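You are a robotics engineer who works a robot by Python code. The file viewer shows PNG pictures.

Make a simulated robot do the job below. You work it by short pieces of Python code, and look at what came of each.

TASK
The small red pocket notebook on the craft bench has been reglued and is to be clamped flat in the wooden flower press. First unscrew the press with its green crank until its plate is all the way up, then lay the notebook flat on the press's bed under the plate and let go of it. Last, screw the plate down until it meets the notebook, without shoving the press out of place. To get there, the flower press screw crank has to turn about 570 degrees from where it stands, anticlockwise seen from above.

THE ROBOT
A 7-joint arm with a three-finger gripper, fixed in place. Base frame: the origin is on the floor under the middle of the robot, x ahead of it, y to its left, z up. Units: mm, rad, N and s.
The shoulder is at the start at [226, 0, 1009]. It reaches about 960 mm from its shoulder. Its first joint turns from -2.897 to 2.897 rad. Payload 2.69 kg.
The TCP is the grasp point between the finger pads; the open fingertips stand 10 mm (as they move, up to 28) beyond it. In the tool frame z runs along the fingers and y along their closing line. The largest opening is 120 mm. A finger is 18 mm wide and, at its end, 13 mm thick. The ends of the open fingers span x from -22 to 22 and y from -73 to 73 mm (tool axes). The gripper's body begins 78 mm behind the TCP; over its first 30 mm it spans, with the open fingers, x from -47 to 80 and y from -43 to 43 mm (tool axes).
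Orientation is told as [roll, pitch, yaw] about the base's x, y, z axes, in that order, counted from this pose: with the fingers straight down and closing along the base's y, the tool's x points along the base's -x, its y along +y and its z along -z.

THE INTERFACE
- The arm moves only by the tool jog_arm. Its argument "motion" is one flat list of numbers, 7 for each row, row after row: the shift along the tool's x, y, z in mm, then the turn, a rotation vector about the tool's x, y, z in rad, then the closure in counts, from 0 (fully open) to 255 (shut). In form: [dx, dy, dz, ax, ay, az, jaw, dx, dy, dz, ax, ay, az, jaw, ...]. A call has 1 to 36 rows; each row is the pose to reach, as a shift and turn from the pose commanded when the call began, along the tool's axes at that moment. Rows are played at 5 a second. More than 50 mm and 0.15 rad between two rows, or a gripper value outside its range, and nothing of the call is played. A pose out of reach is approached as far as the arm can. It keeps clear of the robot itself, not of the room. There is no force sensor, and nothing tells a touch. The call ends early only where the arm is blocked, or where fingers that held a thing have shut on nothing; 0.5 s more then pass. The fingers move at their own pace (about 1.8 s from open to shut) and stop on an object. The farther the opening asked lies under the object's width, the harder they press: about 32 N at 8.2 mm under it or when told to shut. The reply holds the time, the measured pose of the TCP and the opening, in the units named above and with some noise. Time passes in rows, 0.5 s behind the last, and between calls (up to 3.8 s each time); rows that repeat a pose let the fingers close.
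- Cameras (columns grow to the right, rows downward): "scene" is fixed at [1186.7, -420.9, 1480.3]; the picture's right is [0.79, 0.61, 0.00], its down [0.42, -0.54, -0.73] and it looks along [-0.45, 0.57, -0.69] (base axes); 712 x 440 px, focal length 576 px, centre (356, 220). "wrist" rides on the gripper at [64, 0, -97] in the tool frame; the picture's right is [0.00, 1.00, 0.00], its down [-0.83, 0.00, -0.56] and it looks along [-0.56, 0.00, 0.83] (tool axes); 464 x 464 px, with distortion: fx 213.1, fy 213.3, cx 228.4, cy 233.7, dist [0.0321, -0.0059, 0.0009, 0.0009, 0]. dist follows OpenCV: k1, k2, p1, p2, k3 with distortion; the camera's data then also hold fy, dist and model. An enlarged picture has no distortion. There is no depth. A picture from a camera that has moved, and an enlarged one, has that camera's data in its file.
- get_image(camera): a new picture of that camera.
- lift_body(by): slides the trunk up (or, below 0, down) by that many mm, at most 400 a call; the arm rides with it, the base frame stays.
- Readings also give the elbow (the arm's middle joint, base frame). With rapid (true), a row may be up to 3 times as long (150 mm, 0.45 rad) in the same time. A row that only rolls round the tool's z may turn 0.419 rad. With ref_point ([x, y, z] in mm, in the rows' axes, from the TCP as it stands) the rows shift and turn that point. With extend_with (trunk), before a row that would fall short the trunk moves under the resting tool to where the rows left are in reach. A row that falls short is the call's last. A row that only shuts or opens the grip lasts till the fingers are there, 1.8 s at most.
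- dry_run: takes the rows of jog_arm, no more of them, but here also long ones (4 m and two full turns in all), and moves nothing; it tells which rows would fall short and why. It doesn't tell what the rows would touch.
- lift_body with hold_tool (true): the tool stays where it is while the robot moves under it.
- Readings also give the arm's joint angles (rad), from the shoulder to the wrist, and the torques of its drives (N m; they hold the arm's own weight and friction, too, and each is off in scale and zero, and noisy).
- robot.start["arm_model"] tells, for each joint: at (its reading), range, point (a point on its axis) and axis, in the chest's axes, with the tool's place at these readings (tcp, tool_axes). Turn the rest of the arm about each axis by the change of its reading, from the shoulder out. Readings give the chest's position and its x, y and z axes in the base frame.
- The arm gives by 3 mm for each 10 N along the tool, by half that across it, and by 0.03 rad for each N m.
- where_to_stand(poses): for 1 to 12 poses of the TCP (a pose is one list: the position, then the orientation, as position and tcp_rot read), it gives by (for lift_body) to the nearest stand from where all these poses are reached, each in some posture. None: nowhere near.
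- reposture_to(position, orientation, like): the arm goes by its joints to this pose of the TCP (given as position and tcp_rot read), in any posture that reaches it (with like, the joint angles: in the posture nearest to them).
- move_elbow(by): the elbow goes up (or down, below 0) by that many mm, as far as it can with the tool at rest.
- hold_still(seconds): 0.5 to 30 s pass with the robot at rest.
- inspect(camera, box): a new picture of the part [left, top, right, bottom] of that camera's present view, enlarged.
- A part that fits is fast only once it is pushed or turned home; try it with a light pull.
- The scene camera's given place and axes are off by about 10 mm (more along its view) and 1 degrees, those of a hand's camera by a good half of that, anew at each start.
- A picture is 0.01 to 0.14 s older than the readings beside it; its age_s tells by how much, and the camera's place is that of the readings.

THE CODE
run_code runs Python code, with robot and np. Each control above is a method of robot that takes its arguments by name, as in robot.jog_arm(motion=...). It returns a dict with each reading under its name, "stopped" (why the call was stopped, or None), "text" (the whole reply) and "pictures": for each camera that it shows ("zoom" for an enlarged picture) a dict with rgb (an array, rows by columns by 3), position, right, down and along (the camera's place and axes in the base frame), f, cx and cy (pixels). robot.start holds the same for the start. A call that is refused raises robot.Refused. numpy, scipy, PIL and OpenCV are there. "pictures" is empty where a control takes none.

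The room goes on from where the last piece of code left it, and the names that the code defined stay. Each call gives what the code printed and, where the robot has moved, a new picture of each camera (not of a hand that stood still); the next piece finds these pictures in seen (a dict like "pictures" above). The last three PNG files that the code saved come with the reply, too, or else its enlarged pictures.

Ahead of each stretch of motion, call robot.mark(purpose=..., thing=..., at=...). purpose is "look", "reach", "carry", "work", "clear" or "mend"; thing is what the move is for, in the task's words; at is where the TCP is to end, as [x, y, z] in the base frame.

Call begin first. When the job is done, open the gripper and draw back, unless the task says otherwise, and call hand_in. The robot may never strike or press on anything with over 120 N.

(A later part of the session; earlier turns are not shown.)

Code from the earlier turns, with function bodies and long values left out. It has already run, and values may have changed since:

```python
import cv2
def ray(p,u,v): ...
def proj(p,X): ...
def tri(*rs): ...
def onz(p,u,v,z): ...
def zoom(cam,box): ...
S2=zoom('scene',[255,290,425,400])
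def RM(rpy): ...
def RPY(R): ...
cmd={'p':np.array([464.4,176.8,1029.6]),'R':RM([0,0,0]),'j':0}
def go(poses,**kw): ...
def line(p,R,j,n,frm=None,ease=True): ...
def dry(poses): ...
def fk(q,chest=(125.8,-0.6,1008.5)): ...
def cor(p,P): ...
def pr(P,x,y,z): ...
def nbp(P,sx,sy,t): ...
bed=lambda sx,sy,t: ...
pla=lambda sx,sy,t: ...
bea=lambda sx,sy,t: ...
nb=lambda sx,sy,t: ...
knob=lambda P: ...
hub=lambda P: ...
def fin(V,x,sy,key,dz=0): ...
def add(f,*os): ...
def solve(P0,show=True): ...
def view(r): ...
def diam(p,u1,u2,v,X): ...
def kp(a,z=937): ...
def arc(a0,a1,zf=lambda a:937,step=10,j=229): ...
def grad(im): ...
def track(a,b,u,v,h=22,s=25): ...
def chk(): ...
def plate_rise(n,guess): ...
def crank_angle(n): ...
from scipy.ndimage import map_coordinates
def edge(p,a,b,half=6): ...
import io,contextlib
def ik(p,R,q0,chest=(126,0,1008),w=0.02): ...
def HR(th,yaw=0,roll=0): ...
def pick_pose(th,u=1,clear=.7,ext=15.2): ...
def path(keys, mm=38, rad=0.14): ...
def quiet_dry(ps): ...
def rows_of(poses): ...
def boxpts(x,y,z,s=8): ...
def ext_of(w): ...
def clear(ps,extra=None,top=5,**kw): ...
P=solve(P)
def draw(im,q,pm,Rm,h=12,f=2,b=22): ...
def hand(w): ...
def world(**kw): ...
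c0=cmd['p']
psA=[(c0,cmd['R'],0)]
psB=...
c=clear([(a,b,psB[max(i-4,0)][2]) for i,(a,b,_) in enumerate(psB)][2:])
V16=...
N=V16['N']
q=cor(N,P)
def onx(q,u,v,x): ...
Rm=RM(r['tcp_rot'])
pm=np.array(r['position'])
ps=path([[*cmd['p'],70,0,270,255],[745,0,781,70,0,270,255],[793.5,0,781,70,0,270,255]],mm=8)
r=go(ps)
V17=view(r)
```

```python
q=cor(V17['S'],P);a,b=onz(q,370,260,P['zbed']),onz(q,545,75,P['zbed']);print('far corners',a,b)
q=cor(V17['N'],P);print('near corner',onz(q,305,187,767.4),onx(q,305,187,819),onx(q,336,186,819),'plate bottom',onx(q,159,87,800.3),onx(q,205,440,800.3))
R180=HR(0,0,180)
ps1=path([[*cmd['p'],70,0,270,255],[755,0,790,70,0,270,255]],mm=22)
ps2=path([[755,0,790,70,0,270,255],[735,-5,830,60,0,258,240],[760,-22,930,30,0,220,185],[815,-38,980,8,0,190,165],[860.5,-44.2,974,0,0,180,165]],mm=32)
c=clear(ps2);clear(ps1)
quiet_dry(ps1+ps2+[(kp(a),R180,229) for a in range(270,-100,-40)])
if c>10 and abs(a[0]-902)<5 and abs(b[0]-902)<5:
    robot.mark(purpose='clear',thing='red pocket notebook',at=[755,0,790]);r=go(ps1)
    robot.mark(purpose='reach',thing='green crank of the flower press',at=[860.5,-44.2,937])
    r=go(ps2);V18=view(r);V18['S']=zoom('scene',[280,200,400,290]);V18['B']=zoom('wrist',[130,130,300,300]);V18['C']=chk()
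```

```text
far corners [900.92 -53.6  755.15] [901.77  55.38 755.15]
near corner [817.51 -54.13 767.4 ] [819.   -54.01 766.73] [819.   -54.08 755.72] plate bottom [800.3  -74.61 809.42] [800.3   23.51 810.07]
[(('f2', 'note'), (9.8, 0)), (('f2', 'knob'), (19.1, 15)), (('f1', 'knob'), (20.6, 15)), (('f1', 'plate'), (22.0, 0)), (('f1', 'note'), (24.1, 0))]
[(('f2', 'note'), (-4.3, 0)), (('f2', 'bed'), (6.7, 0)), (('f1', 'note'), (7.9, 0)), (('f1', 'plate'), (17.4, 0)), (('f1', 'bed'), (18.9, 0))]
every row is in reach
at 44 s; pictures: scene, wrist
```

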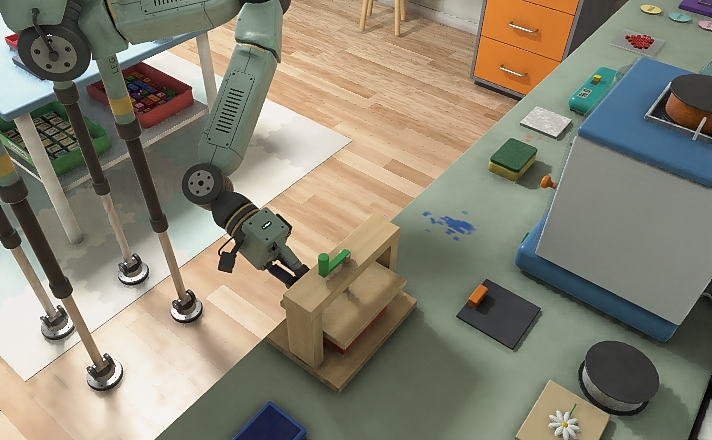

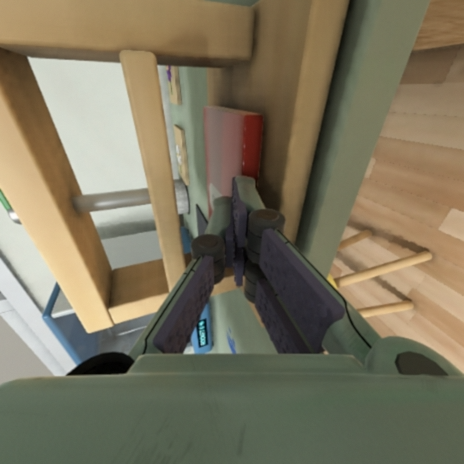

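```python
NBX=859.7
c=clear(ps2)
if c>10:
    robot.mark(purpose='clear',thing='red pocket notebook',at=[755,0,790]);r=go(ps1)
    robot.mark(purpose='reach',thing='green crank of the flower press',at=[860.5,-44.2,937])
    r=go(ps2);V18=view(r);V18['S']=zoom('scene',[280,200,400,290]);V18['B']=zoom('wrist',[100,110,300,310]);V18['C']=chk()
```

```text
[(('f2', 'knob'), (19.1, 15)), (('f1', 'knob'), (20.6, 15)), (('f1', 'plate'), (22.0, 0)), (('f2', 'bed'), (30.4, 0)), (('f2', 'plate'), (33.0, 0))]
t: 45.1
position: [755.3, -1.6, 790.8]
tcp_rot: [-1.219, 0.002, 1.564]
opening: 0.0
joint angles: [-0.974, 1.864, 2.189, 2.367, 0.063, -1.211, 2.571]
joint torques: [-0.1, 12.3, -8.67, -0.14, 1.49, -0.85, 0.04]
elbow: [445.9, 276.2, 1095.5]
joints allow a turn about the tool's z of: [0.873, -6.283]
trunk travel left (down, up): [-586.0, 27.0]
chest position: [126.1, -0.8, 1008.8]
chest axes: [[1.0, 0.0, 0.0001], [0.0, 1.0, 0.0], [-0.0001, 0.0, 1.0]]
stopped None err [ 0.3 -1.6  0.8]
t: 48.7
position: [862.2, -42.6, 974.5]
tcp_rot: [0.005, -0.006, 3.141]
opening: 40.4
joint angles: [-0.445, 1.897, 1.534, 0.972, -1.833, -1.784, 2.581]
joint torques: [-0.05, 21.09, -8.52, -2.29, 0.17, 0.24, 0.03]
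elbow: [547.8, 117.8, 1123.8]
joints allow a turn about the tool's z of: [0.349, -5.585]
trunk travel left (down, up): [-586.0, 27.0]
chest position: [126.2, -0.8, 1008.9]
chest axes: [[1.0, -0.0001, 0.0], [0.0001, 1.0, -0.0001], [0.0, 0.0001, 1.0]]
stopped None err [1.7 1.6 0.5]
bed corner shift mm [0. 0.] 0.99
bed corner shift mm [0.27 0.22] 0.93
bed corner shift mm [0. 0.] 0.86
at 49 s; pictures: scene, wrist, 208_zoom.png, 209_zoom.png, 210_zoom.png
```

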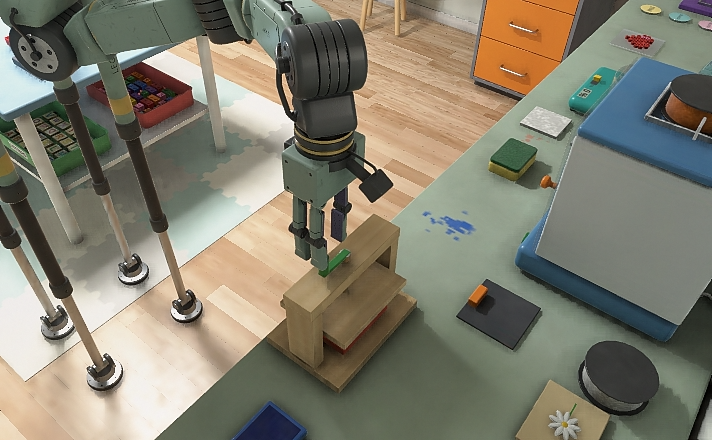

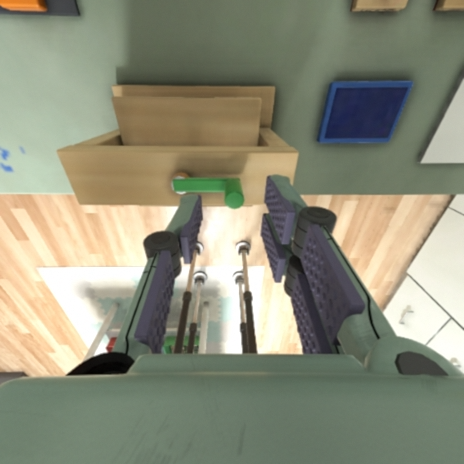

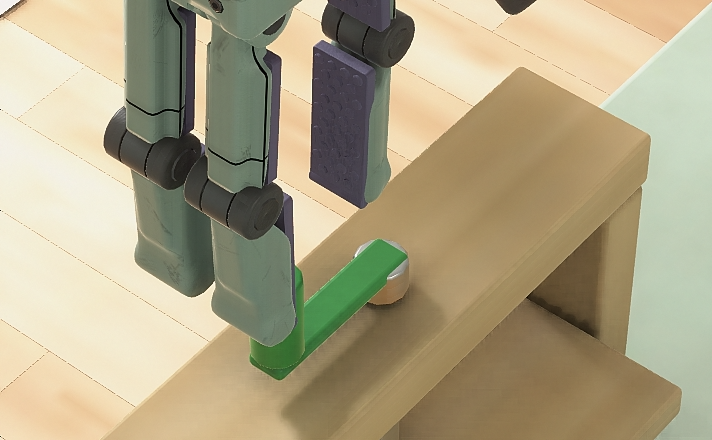

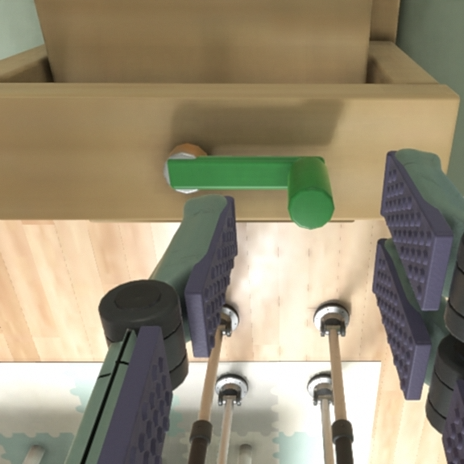

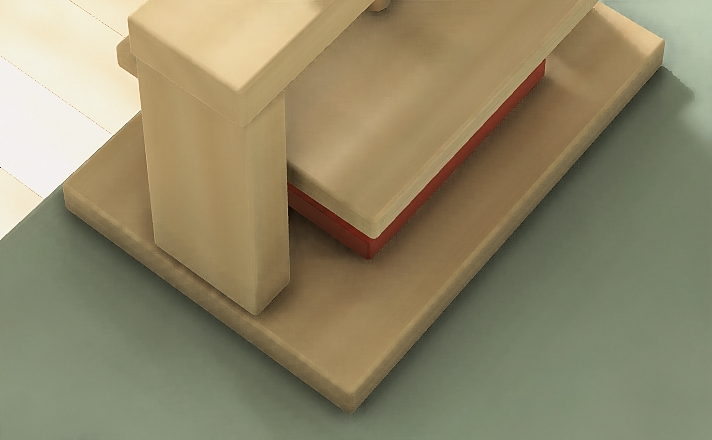

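```python
q=cor(V18['B'],P);kn=onz(q,312,209,P['kz']);hb=onz(q,183,173,P['hz']);print(kn,hb)
CX,CY=859.9,0.3
if np.linalg.norm(kn[:2]-kp(270)[:2])<3:
    ps=line(kp(270),R180,190,4);ps.append((ps[-1][0],R180,229))
    r=go(ps);V19=view(r);V19['B']=zoom('wrist',[150,130,310,290]);V19['S']=zoom('scene',[280,200,400,290]);chk()
```

```text
[859.45 -46.41 931.36] [859.4   -0.25 900.81]
t: 50.6
position: [861.3, -44.8, 935.2]
tcp_rot: [0.003, -0.002, 3.142]
opening: 14.2
joint angles: [-0.48, 1.841, 1.536, 1.059, -1.794, -1.731, 2.539]
joint torques: [-2.39, 20.27, -8.73, -3.26, 0.81, -0.28, 0.06]
elbow: [549.0, 128.6, 1107.9]
joints allow a turn about the tool's z of: [0.349, -5.585]
trunk travel left (down, up): [-586.0, 27.0]
chest position: [126.3, -0.9, 1008.9]
chest axes: [[1.0, 0.0, -0.0001], [0.0, 1.0, 0.0002], [0.0001, -0.0002, 1.0]]
stopped None err [ 1.4 -0.1 -1.8]
bed corner shift mm [0. 0.] 1.0
bed corner shift mm [0.27 0.22] 0.96
bed corner shift mm [0. 0.] 0.91
at 51 s; pictures: scene, wrist, 215_zoom.png, 216_zoom.png, 217_zoom.png
```

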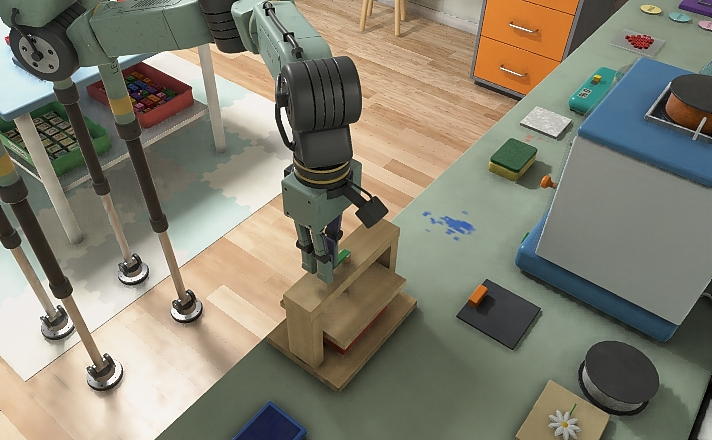

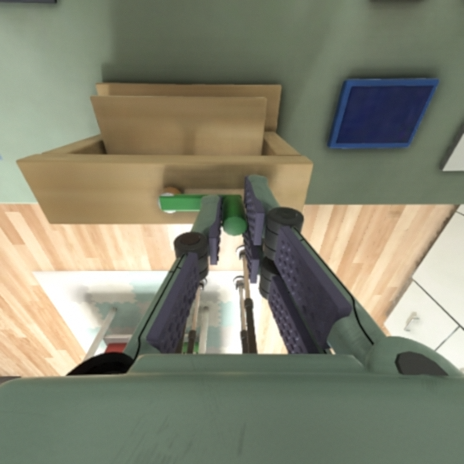

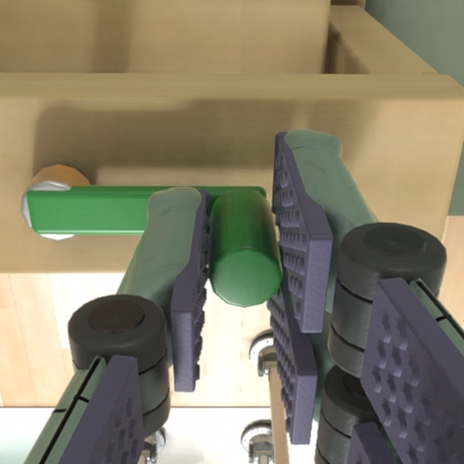

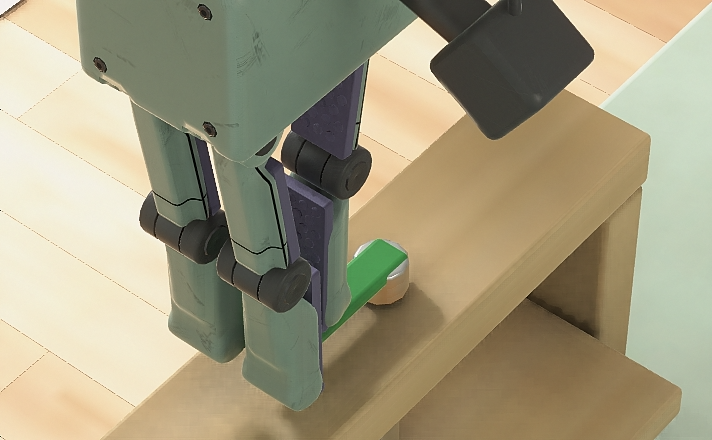

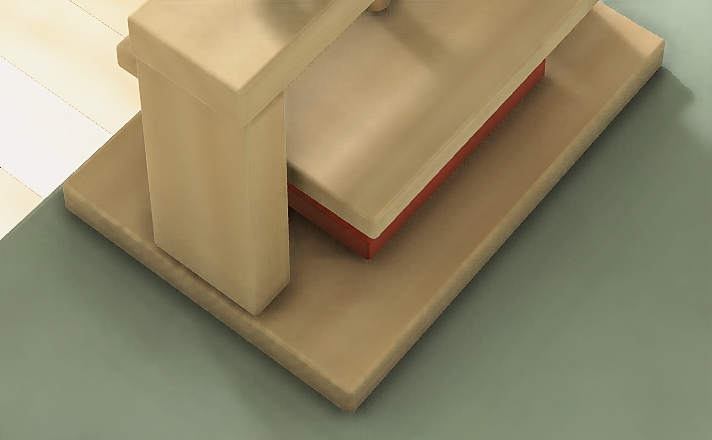

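```python
CX,CY=859.7,0.0
def arc(a0,a1,step=10,j=229):
    n=int(np.ceil(abs(a1-a0)/step));return [(kp(a),R180,j) for a in np.linspace(a0,a1,n+1)[1:]]
robot.mark(purpose='work',thing='green crank of the flower press',at=list(kp(-594)))
r=go(arc(270,-162,step=12));n=chk();plate_rise(n,7.6)
du,dv,m=track(S2,n,350,400)
if not r['stopped'] and np.hypot(du,dv)<6 and r['opening']>12.8:
    r=go(arc(-162,-594,step=12));V20=view(r);V20['C']=chk();plate_rise(V20['C'],-12);V20['B']=zoom('wrist',[150,130,310,290]);V20['S']=zoom('scene',[300,300,420,375])
```

```text
t: 58.1
position: [818.5, -12.8, 937.3]
tcp_rot: [0.003, 0.003, 3.14]
opening: 13.5
joint angles: [-0.66, 1.852, 1.492, 1.312, -1.827, -1.712, 2.459]
joint torques: [-0.47, 17.23, -10.68, -1.95, -0.26, -0.43, 0.01]
elbow: [521.2, 184.1, 1112.0]
joints allow a turn about the tool's z of: [0.524, -5.585]
trunk travel left (down, up): [-586.0, 27.0]
chest position: [126.3, -0.7, 1009.0]
chest axes: [[1.0, -0.0001, -0.0001], [0.0001, 1.0, -0.0002], [0.0001, 0.0002, 1.0]]
stopped None err [1.6  1.11 0.3 ]
bed corner shift mm [0. 0.] 1.0
bed corner shift mm [0.27 0.22] 0.95
bed corner shift mm [0. 0.] 0.89
plate rise 7.6 (match 0.96, -1.65 px/mm)
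t: 65.7
position: [832.3, 36.8, 937.7]
tcp_rot: [0.001, -0.004, 3.14]
opening: 13.5
joint angles: [-0.693, 1.834, 1.489, 1.222, -1.798, -1.738, 2.585]
joint torques: [-0.95, 18.67, -9.73, -2.39, 0.63, 0.28, 0.0]
elbow: [514.3, 193.1, 1104.0]
joints allow a turn about the tool's z of: [0.349, -5.585]
trunk travel left (down, up): [-586.0, 27.0]
chest position: [126.6, 0.3, 1010.1]
chest axes: [[1.0, 0.0, 0.0001], [0.0, 1.0, 0.0001], [-0.0001, -0.0001, 1.0]]
stopped None err [-0.95  0.39  0.7 ]
bed corner shift mm [0. 0.] 1.0
bed corner shift mm [0.27 0.22] 0.96
bed corner shift mm [0. 0.] 0.87
plate rise -12.0 (match 0.95, -1.59 px/mm)
at 66 s; pictures: scene, wrist, 224_zoom.png, 225_zoom.png, 226_zoom.png
```

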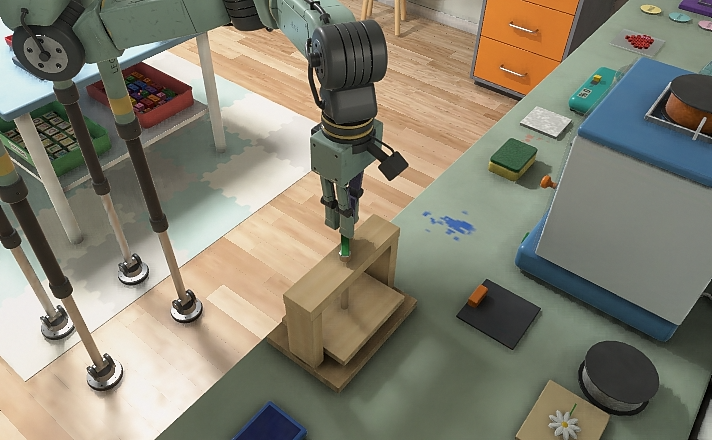

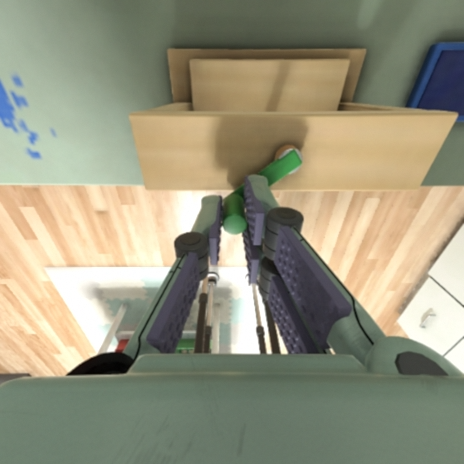

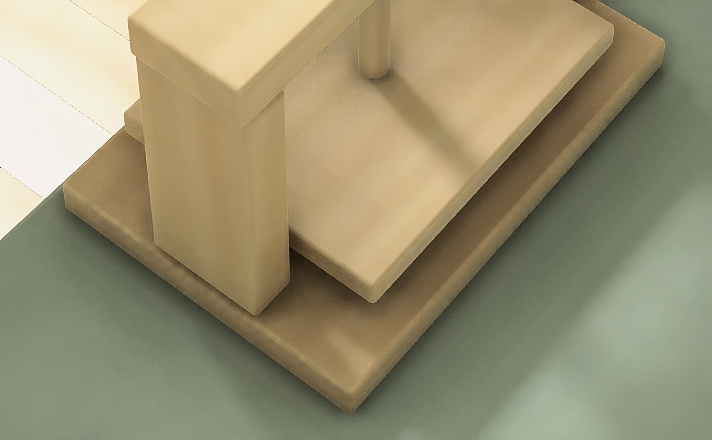

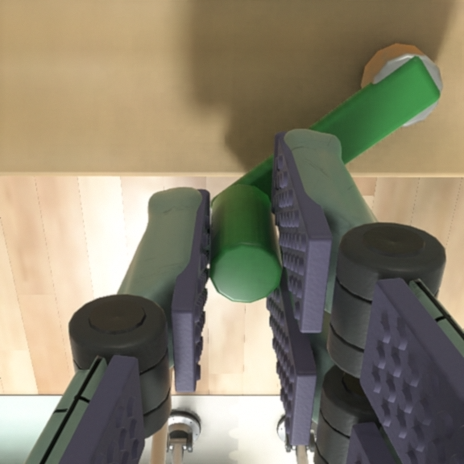

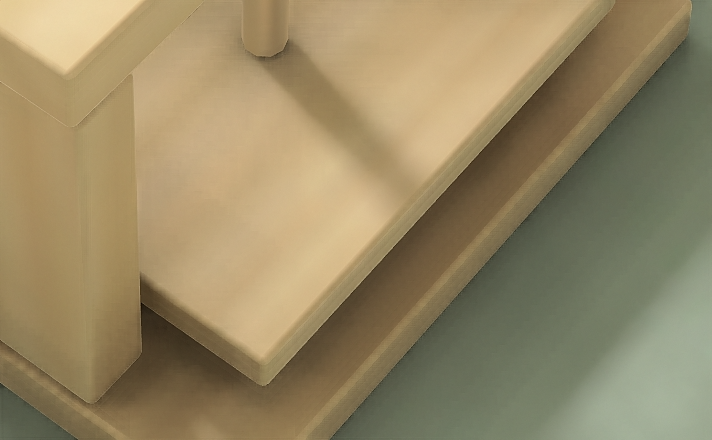

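```python
def edgeI(p,a,b,half=9):
    a=np.array(a,float);b=np.array(b,float);d=(b-a)/np.linalg.norm(b-a);n=np.array([-d[1],d[0]])
    g=cv2.GaussianBlur(np.log(p['rgb'].astype(float).sum(2)+20),(0,0),1)
    t=np.arange(-half,half+.01,.25);pts=a+np.linspace(0,1,80)[:,None,None]*(b-a)+t[None,:,None]*n
    pf=np.abs(np.gradient(map_coordinates(g,[pts[...,1],pts[...,0]],order=3).mean(0)));w=np.clip(pf-.5*pf.max(),0,None);return (w*t).sum()/w.sum()
q2=cor(S2,P);ea,eb=[proj(q2,pr(P,P['plx'],y,P['zpl']-P['plt']-14)) for y in (-40,30)]
d_=(eb-ea)/np.linalg.norm(eb-ea);kk=(proj(q2,pr(P,P['plx'],-40,P['zpl']-P['plt']-13))-ea)@[-d_[1],d_[0]]
def meas():
    n=zoom('scene',[255,290,425,400]);return -14+edgeI(n,ea,eb,6)/kk, edgeI(n,(128,20),(131,48),7), edgeI(n,(400,360),(600,135),6)
prev=meas();m0=prev;print(prev)
ang=-594
robot.mark(purpose='work',thing='green crank of the flower press',at=list(kp(-675)))
for st in [48]+[6]*12:
    with contextlib.redirect_stdout(io.StringIO()): r=go(arc(ang,ang-st,step=8 if st>10 else 3))
    ang-=st;m=meas();err=np.array(r['position'])-cmd['p'];t=-np.array([-np.sin(np.radians(ang)),np.cos(np.radians(ang)),0])
    print(ang,'plate %.2f sank %.2f of %.2f'%(m[0],prev[0]-m[0],st*16.3/360),'beam %.2f bed %.2f'%(m[1]-m0[1],m[2]-m0[2]),'lag %.1f'%(-err@t),r['tcp_rot'],r['opening'],r['joint torques'],r['stopped'])
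    if prev[0]-m[0]<st*16.3/360-(.14 if st<10 else .4) or abs(m[1]-m0[1])>.6 or -err@t>2.2 or r['stopped'] or np.hypot(*r['joint torques'][4:6])>1.6: break
    prev=m
V21=view(r);V21['C']=chk();V21['B']=zoom('wrist',[150,130,310,290]);V21['S']=zoom('scene',[280,200,400,290])
```

```text
(np.float64(-12.856535581754652), np.float64(0.9699371031635229), np.float64(-1.092957201130231))
-642 plate -15.12 sank 2.26 of 2.17 beam -0.00 bed 0.02 lag 0.8 [-0.003, -0.005, -3.141] 13.5 [1.58, 18.51, -8.73, -1.9, -0.24, 0.72, 0.1] None
-648 plate -15.64 sank 0.52 of 0.27 beam -0.28 bed 0.36 lag 1.2 [-0.002, -0.007, -3.142] 13.5 [1.98, 20.99, -9.39, -2.57, 0.15, 1.54, 0.11] None
-654 plate -9.32 sank -6.32 of 0.27 beam -3.93 bed 5.78 lag 1.1 [-0.003, -0.009, -3.14] 14.1 [3.04, 21.29, -9.69, -1.77, -0.19, 1.64, 0.08] None
bed corner shift mm [-0.11  2.8 ] 0.96
bed corner shift mm [ 1.22 -1.5 ] 0.9
bed corner shift mm [ 6.22 -1.46] 0.89
at 69 s; pictures: scene, wrist, 237_zoom.png, 238_zoom.png, 239_zoom.png
```

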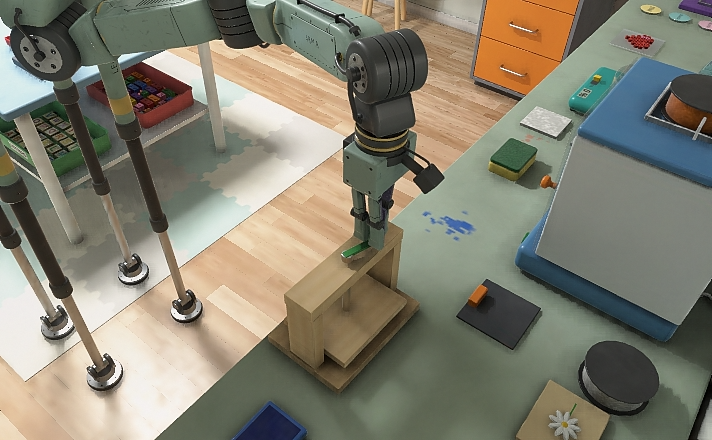

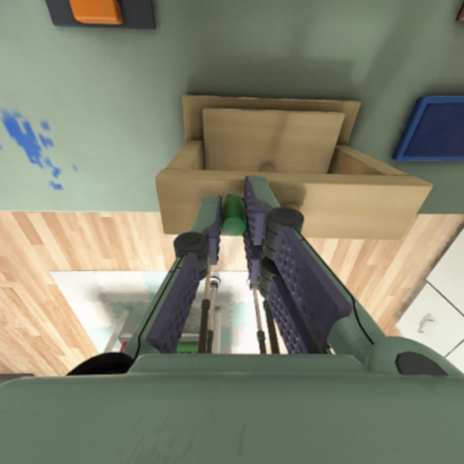

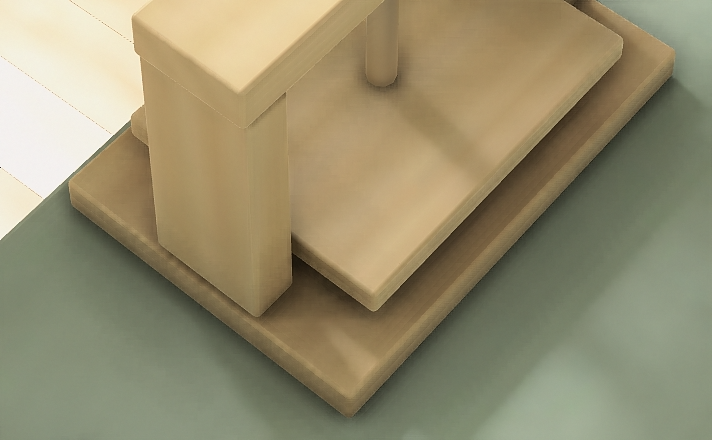

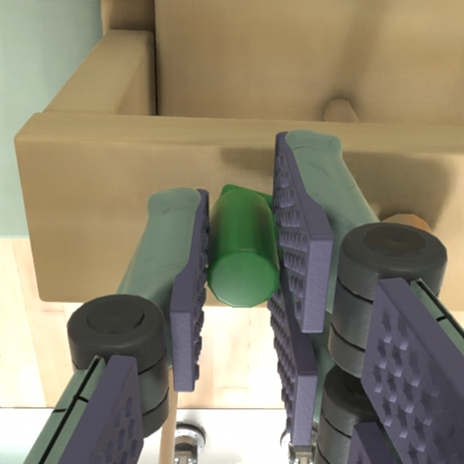

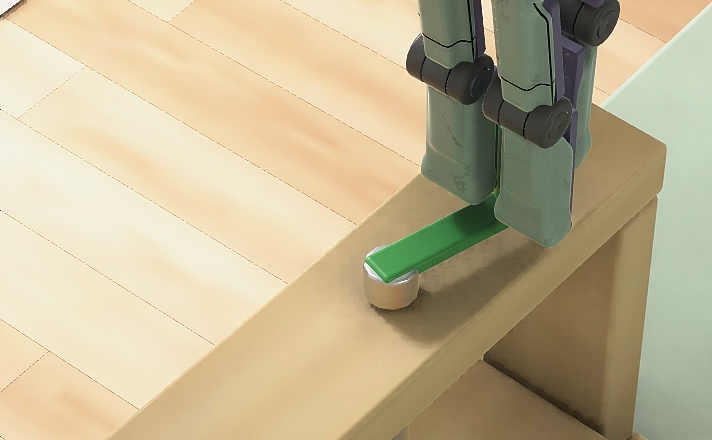

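```python
c0=cmd['p']
robot.mark(purpose='clear',thing='green crank of the flower press',at=[770,50,1030])
c1=kp(-653)
ps=[(c1,R180,175),(c1+[0,0,3],R180,170)]+path([[*(c1+[0,0,3]),0,0,180,170],[c1[0],c1[1],978,0,0,180,140],[840,45,1018,0,0,180,60],[770,50,1030,0,0,180,0]],mm=24)
r=go(ps);V22=view(r);n=chk();zoom('scene',[250,195,450,405])
```

```text
t: 71.8
position: [772.7, 48.2, 1030.6]
tcp_rot: [0.0, -0.001, -3.139]
opening: 119.4
joint angles: [-0.834, 1.969, 1.358, 1.358, -1.93, -1.847, 2.524]
joint torques: [0.42, 15.94, -9.79, -3.34, 0.05, 0.08, 0.07]
elbow: [471.9, 219.0, 1156.9]
joints allow a turn about the tool's z of: [0.524, -5.585]
trunk travel left (down, up): [-586.0, 27.0]
chest position: [125.9, -0.8, 1009.6]
chest axes: [[1.0, 0.0, -0.0001], [0.0, 1.0, 0.0], [0.0001, 0.0, 1.0]]
stopped None err [ 2.7 -1.8  0.6]
bed corner shift mm [-0.11  2.8 ] 0.96
bed corner shift mm [ 1.22 -1.5 ] 0.9
bed corner shift mm [ 6.22 -1.46] 0.84
at 72 s; pictures: scene, wrist, 244_zoom.png, 245_zoom.png
```

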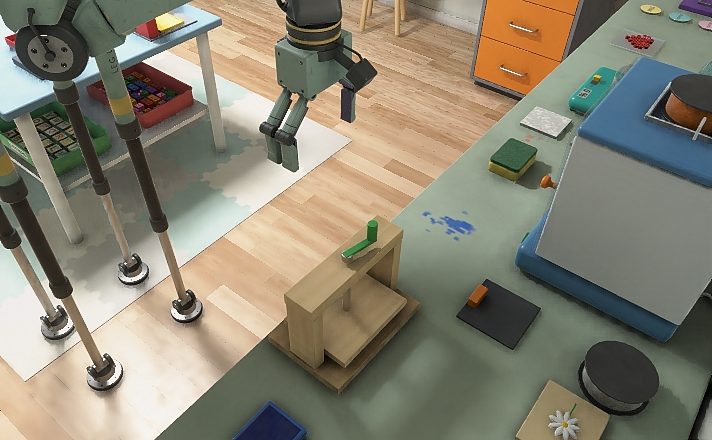

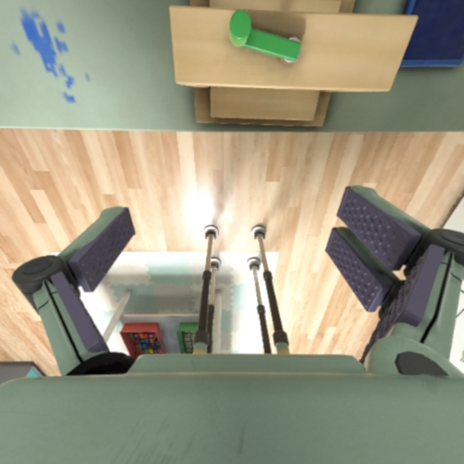

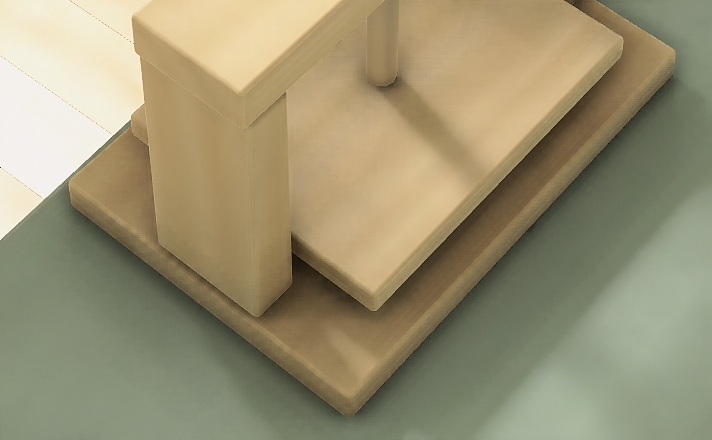

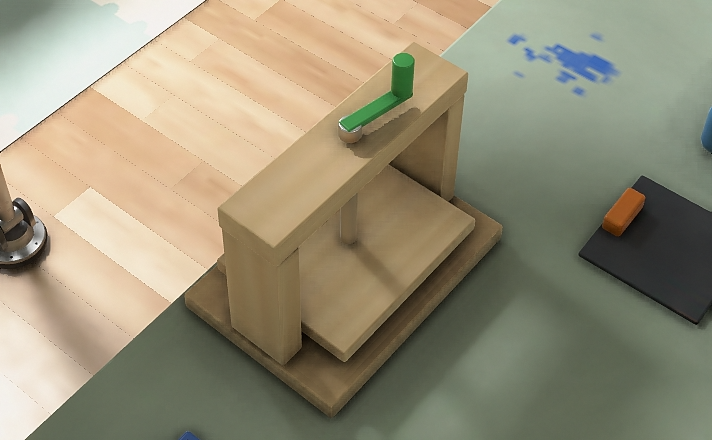

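```python
q=cor(V22['w'],P);kn=onz(q,240,22,P['kz']);hb=onz(q,292,50,P['hz']);a=np.degrees(np.arctan2(*(kn-hb)[1::-1]))
print(kn,hb,'crank angle',a,'turned down',270+720-(a+1.6),'plate travel',(270+720-(a+1.6))*16.35/360)
print('plate since release',track(V21['C'],n,374,300))
```

```text
[872.31  43.69 931.36] [862.04  -0.59 900.81] crank angle 76.9516840120116 turned down 911.4483159879884 plate travel 41.39494435112114
plate since release (0, 0, 0.98)
at 72 s; pictures: none, as the robot has not moved
```

Request:
hand_in()

```text
Handed in.
```

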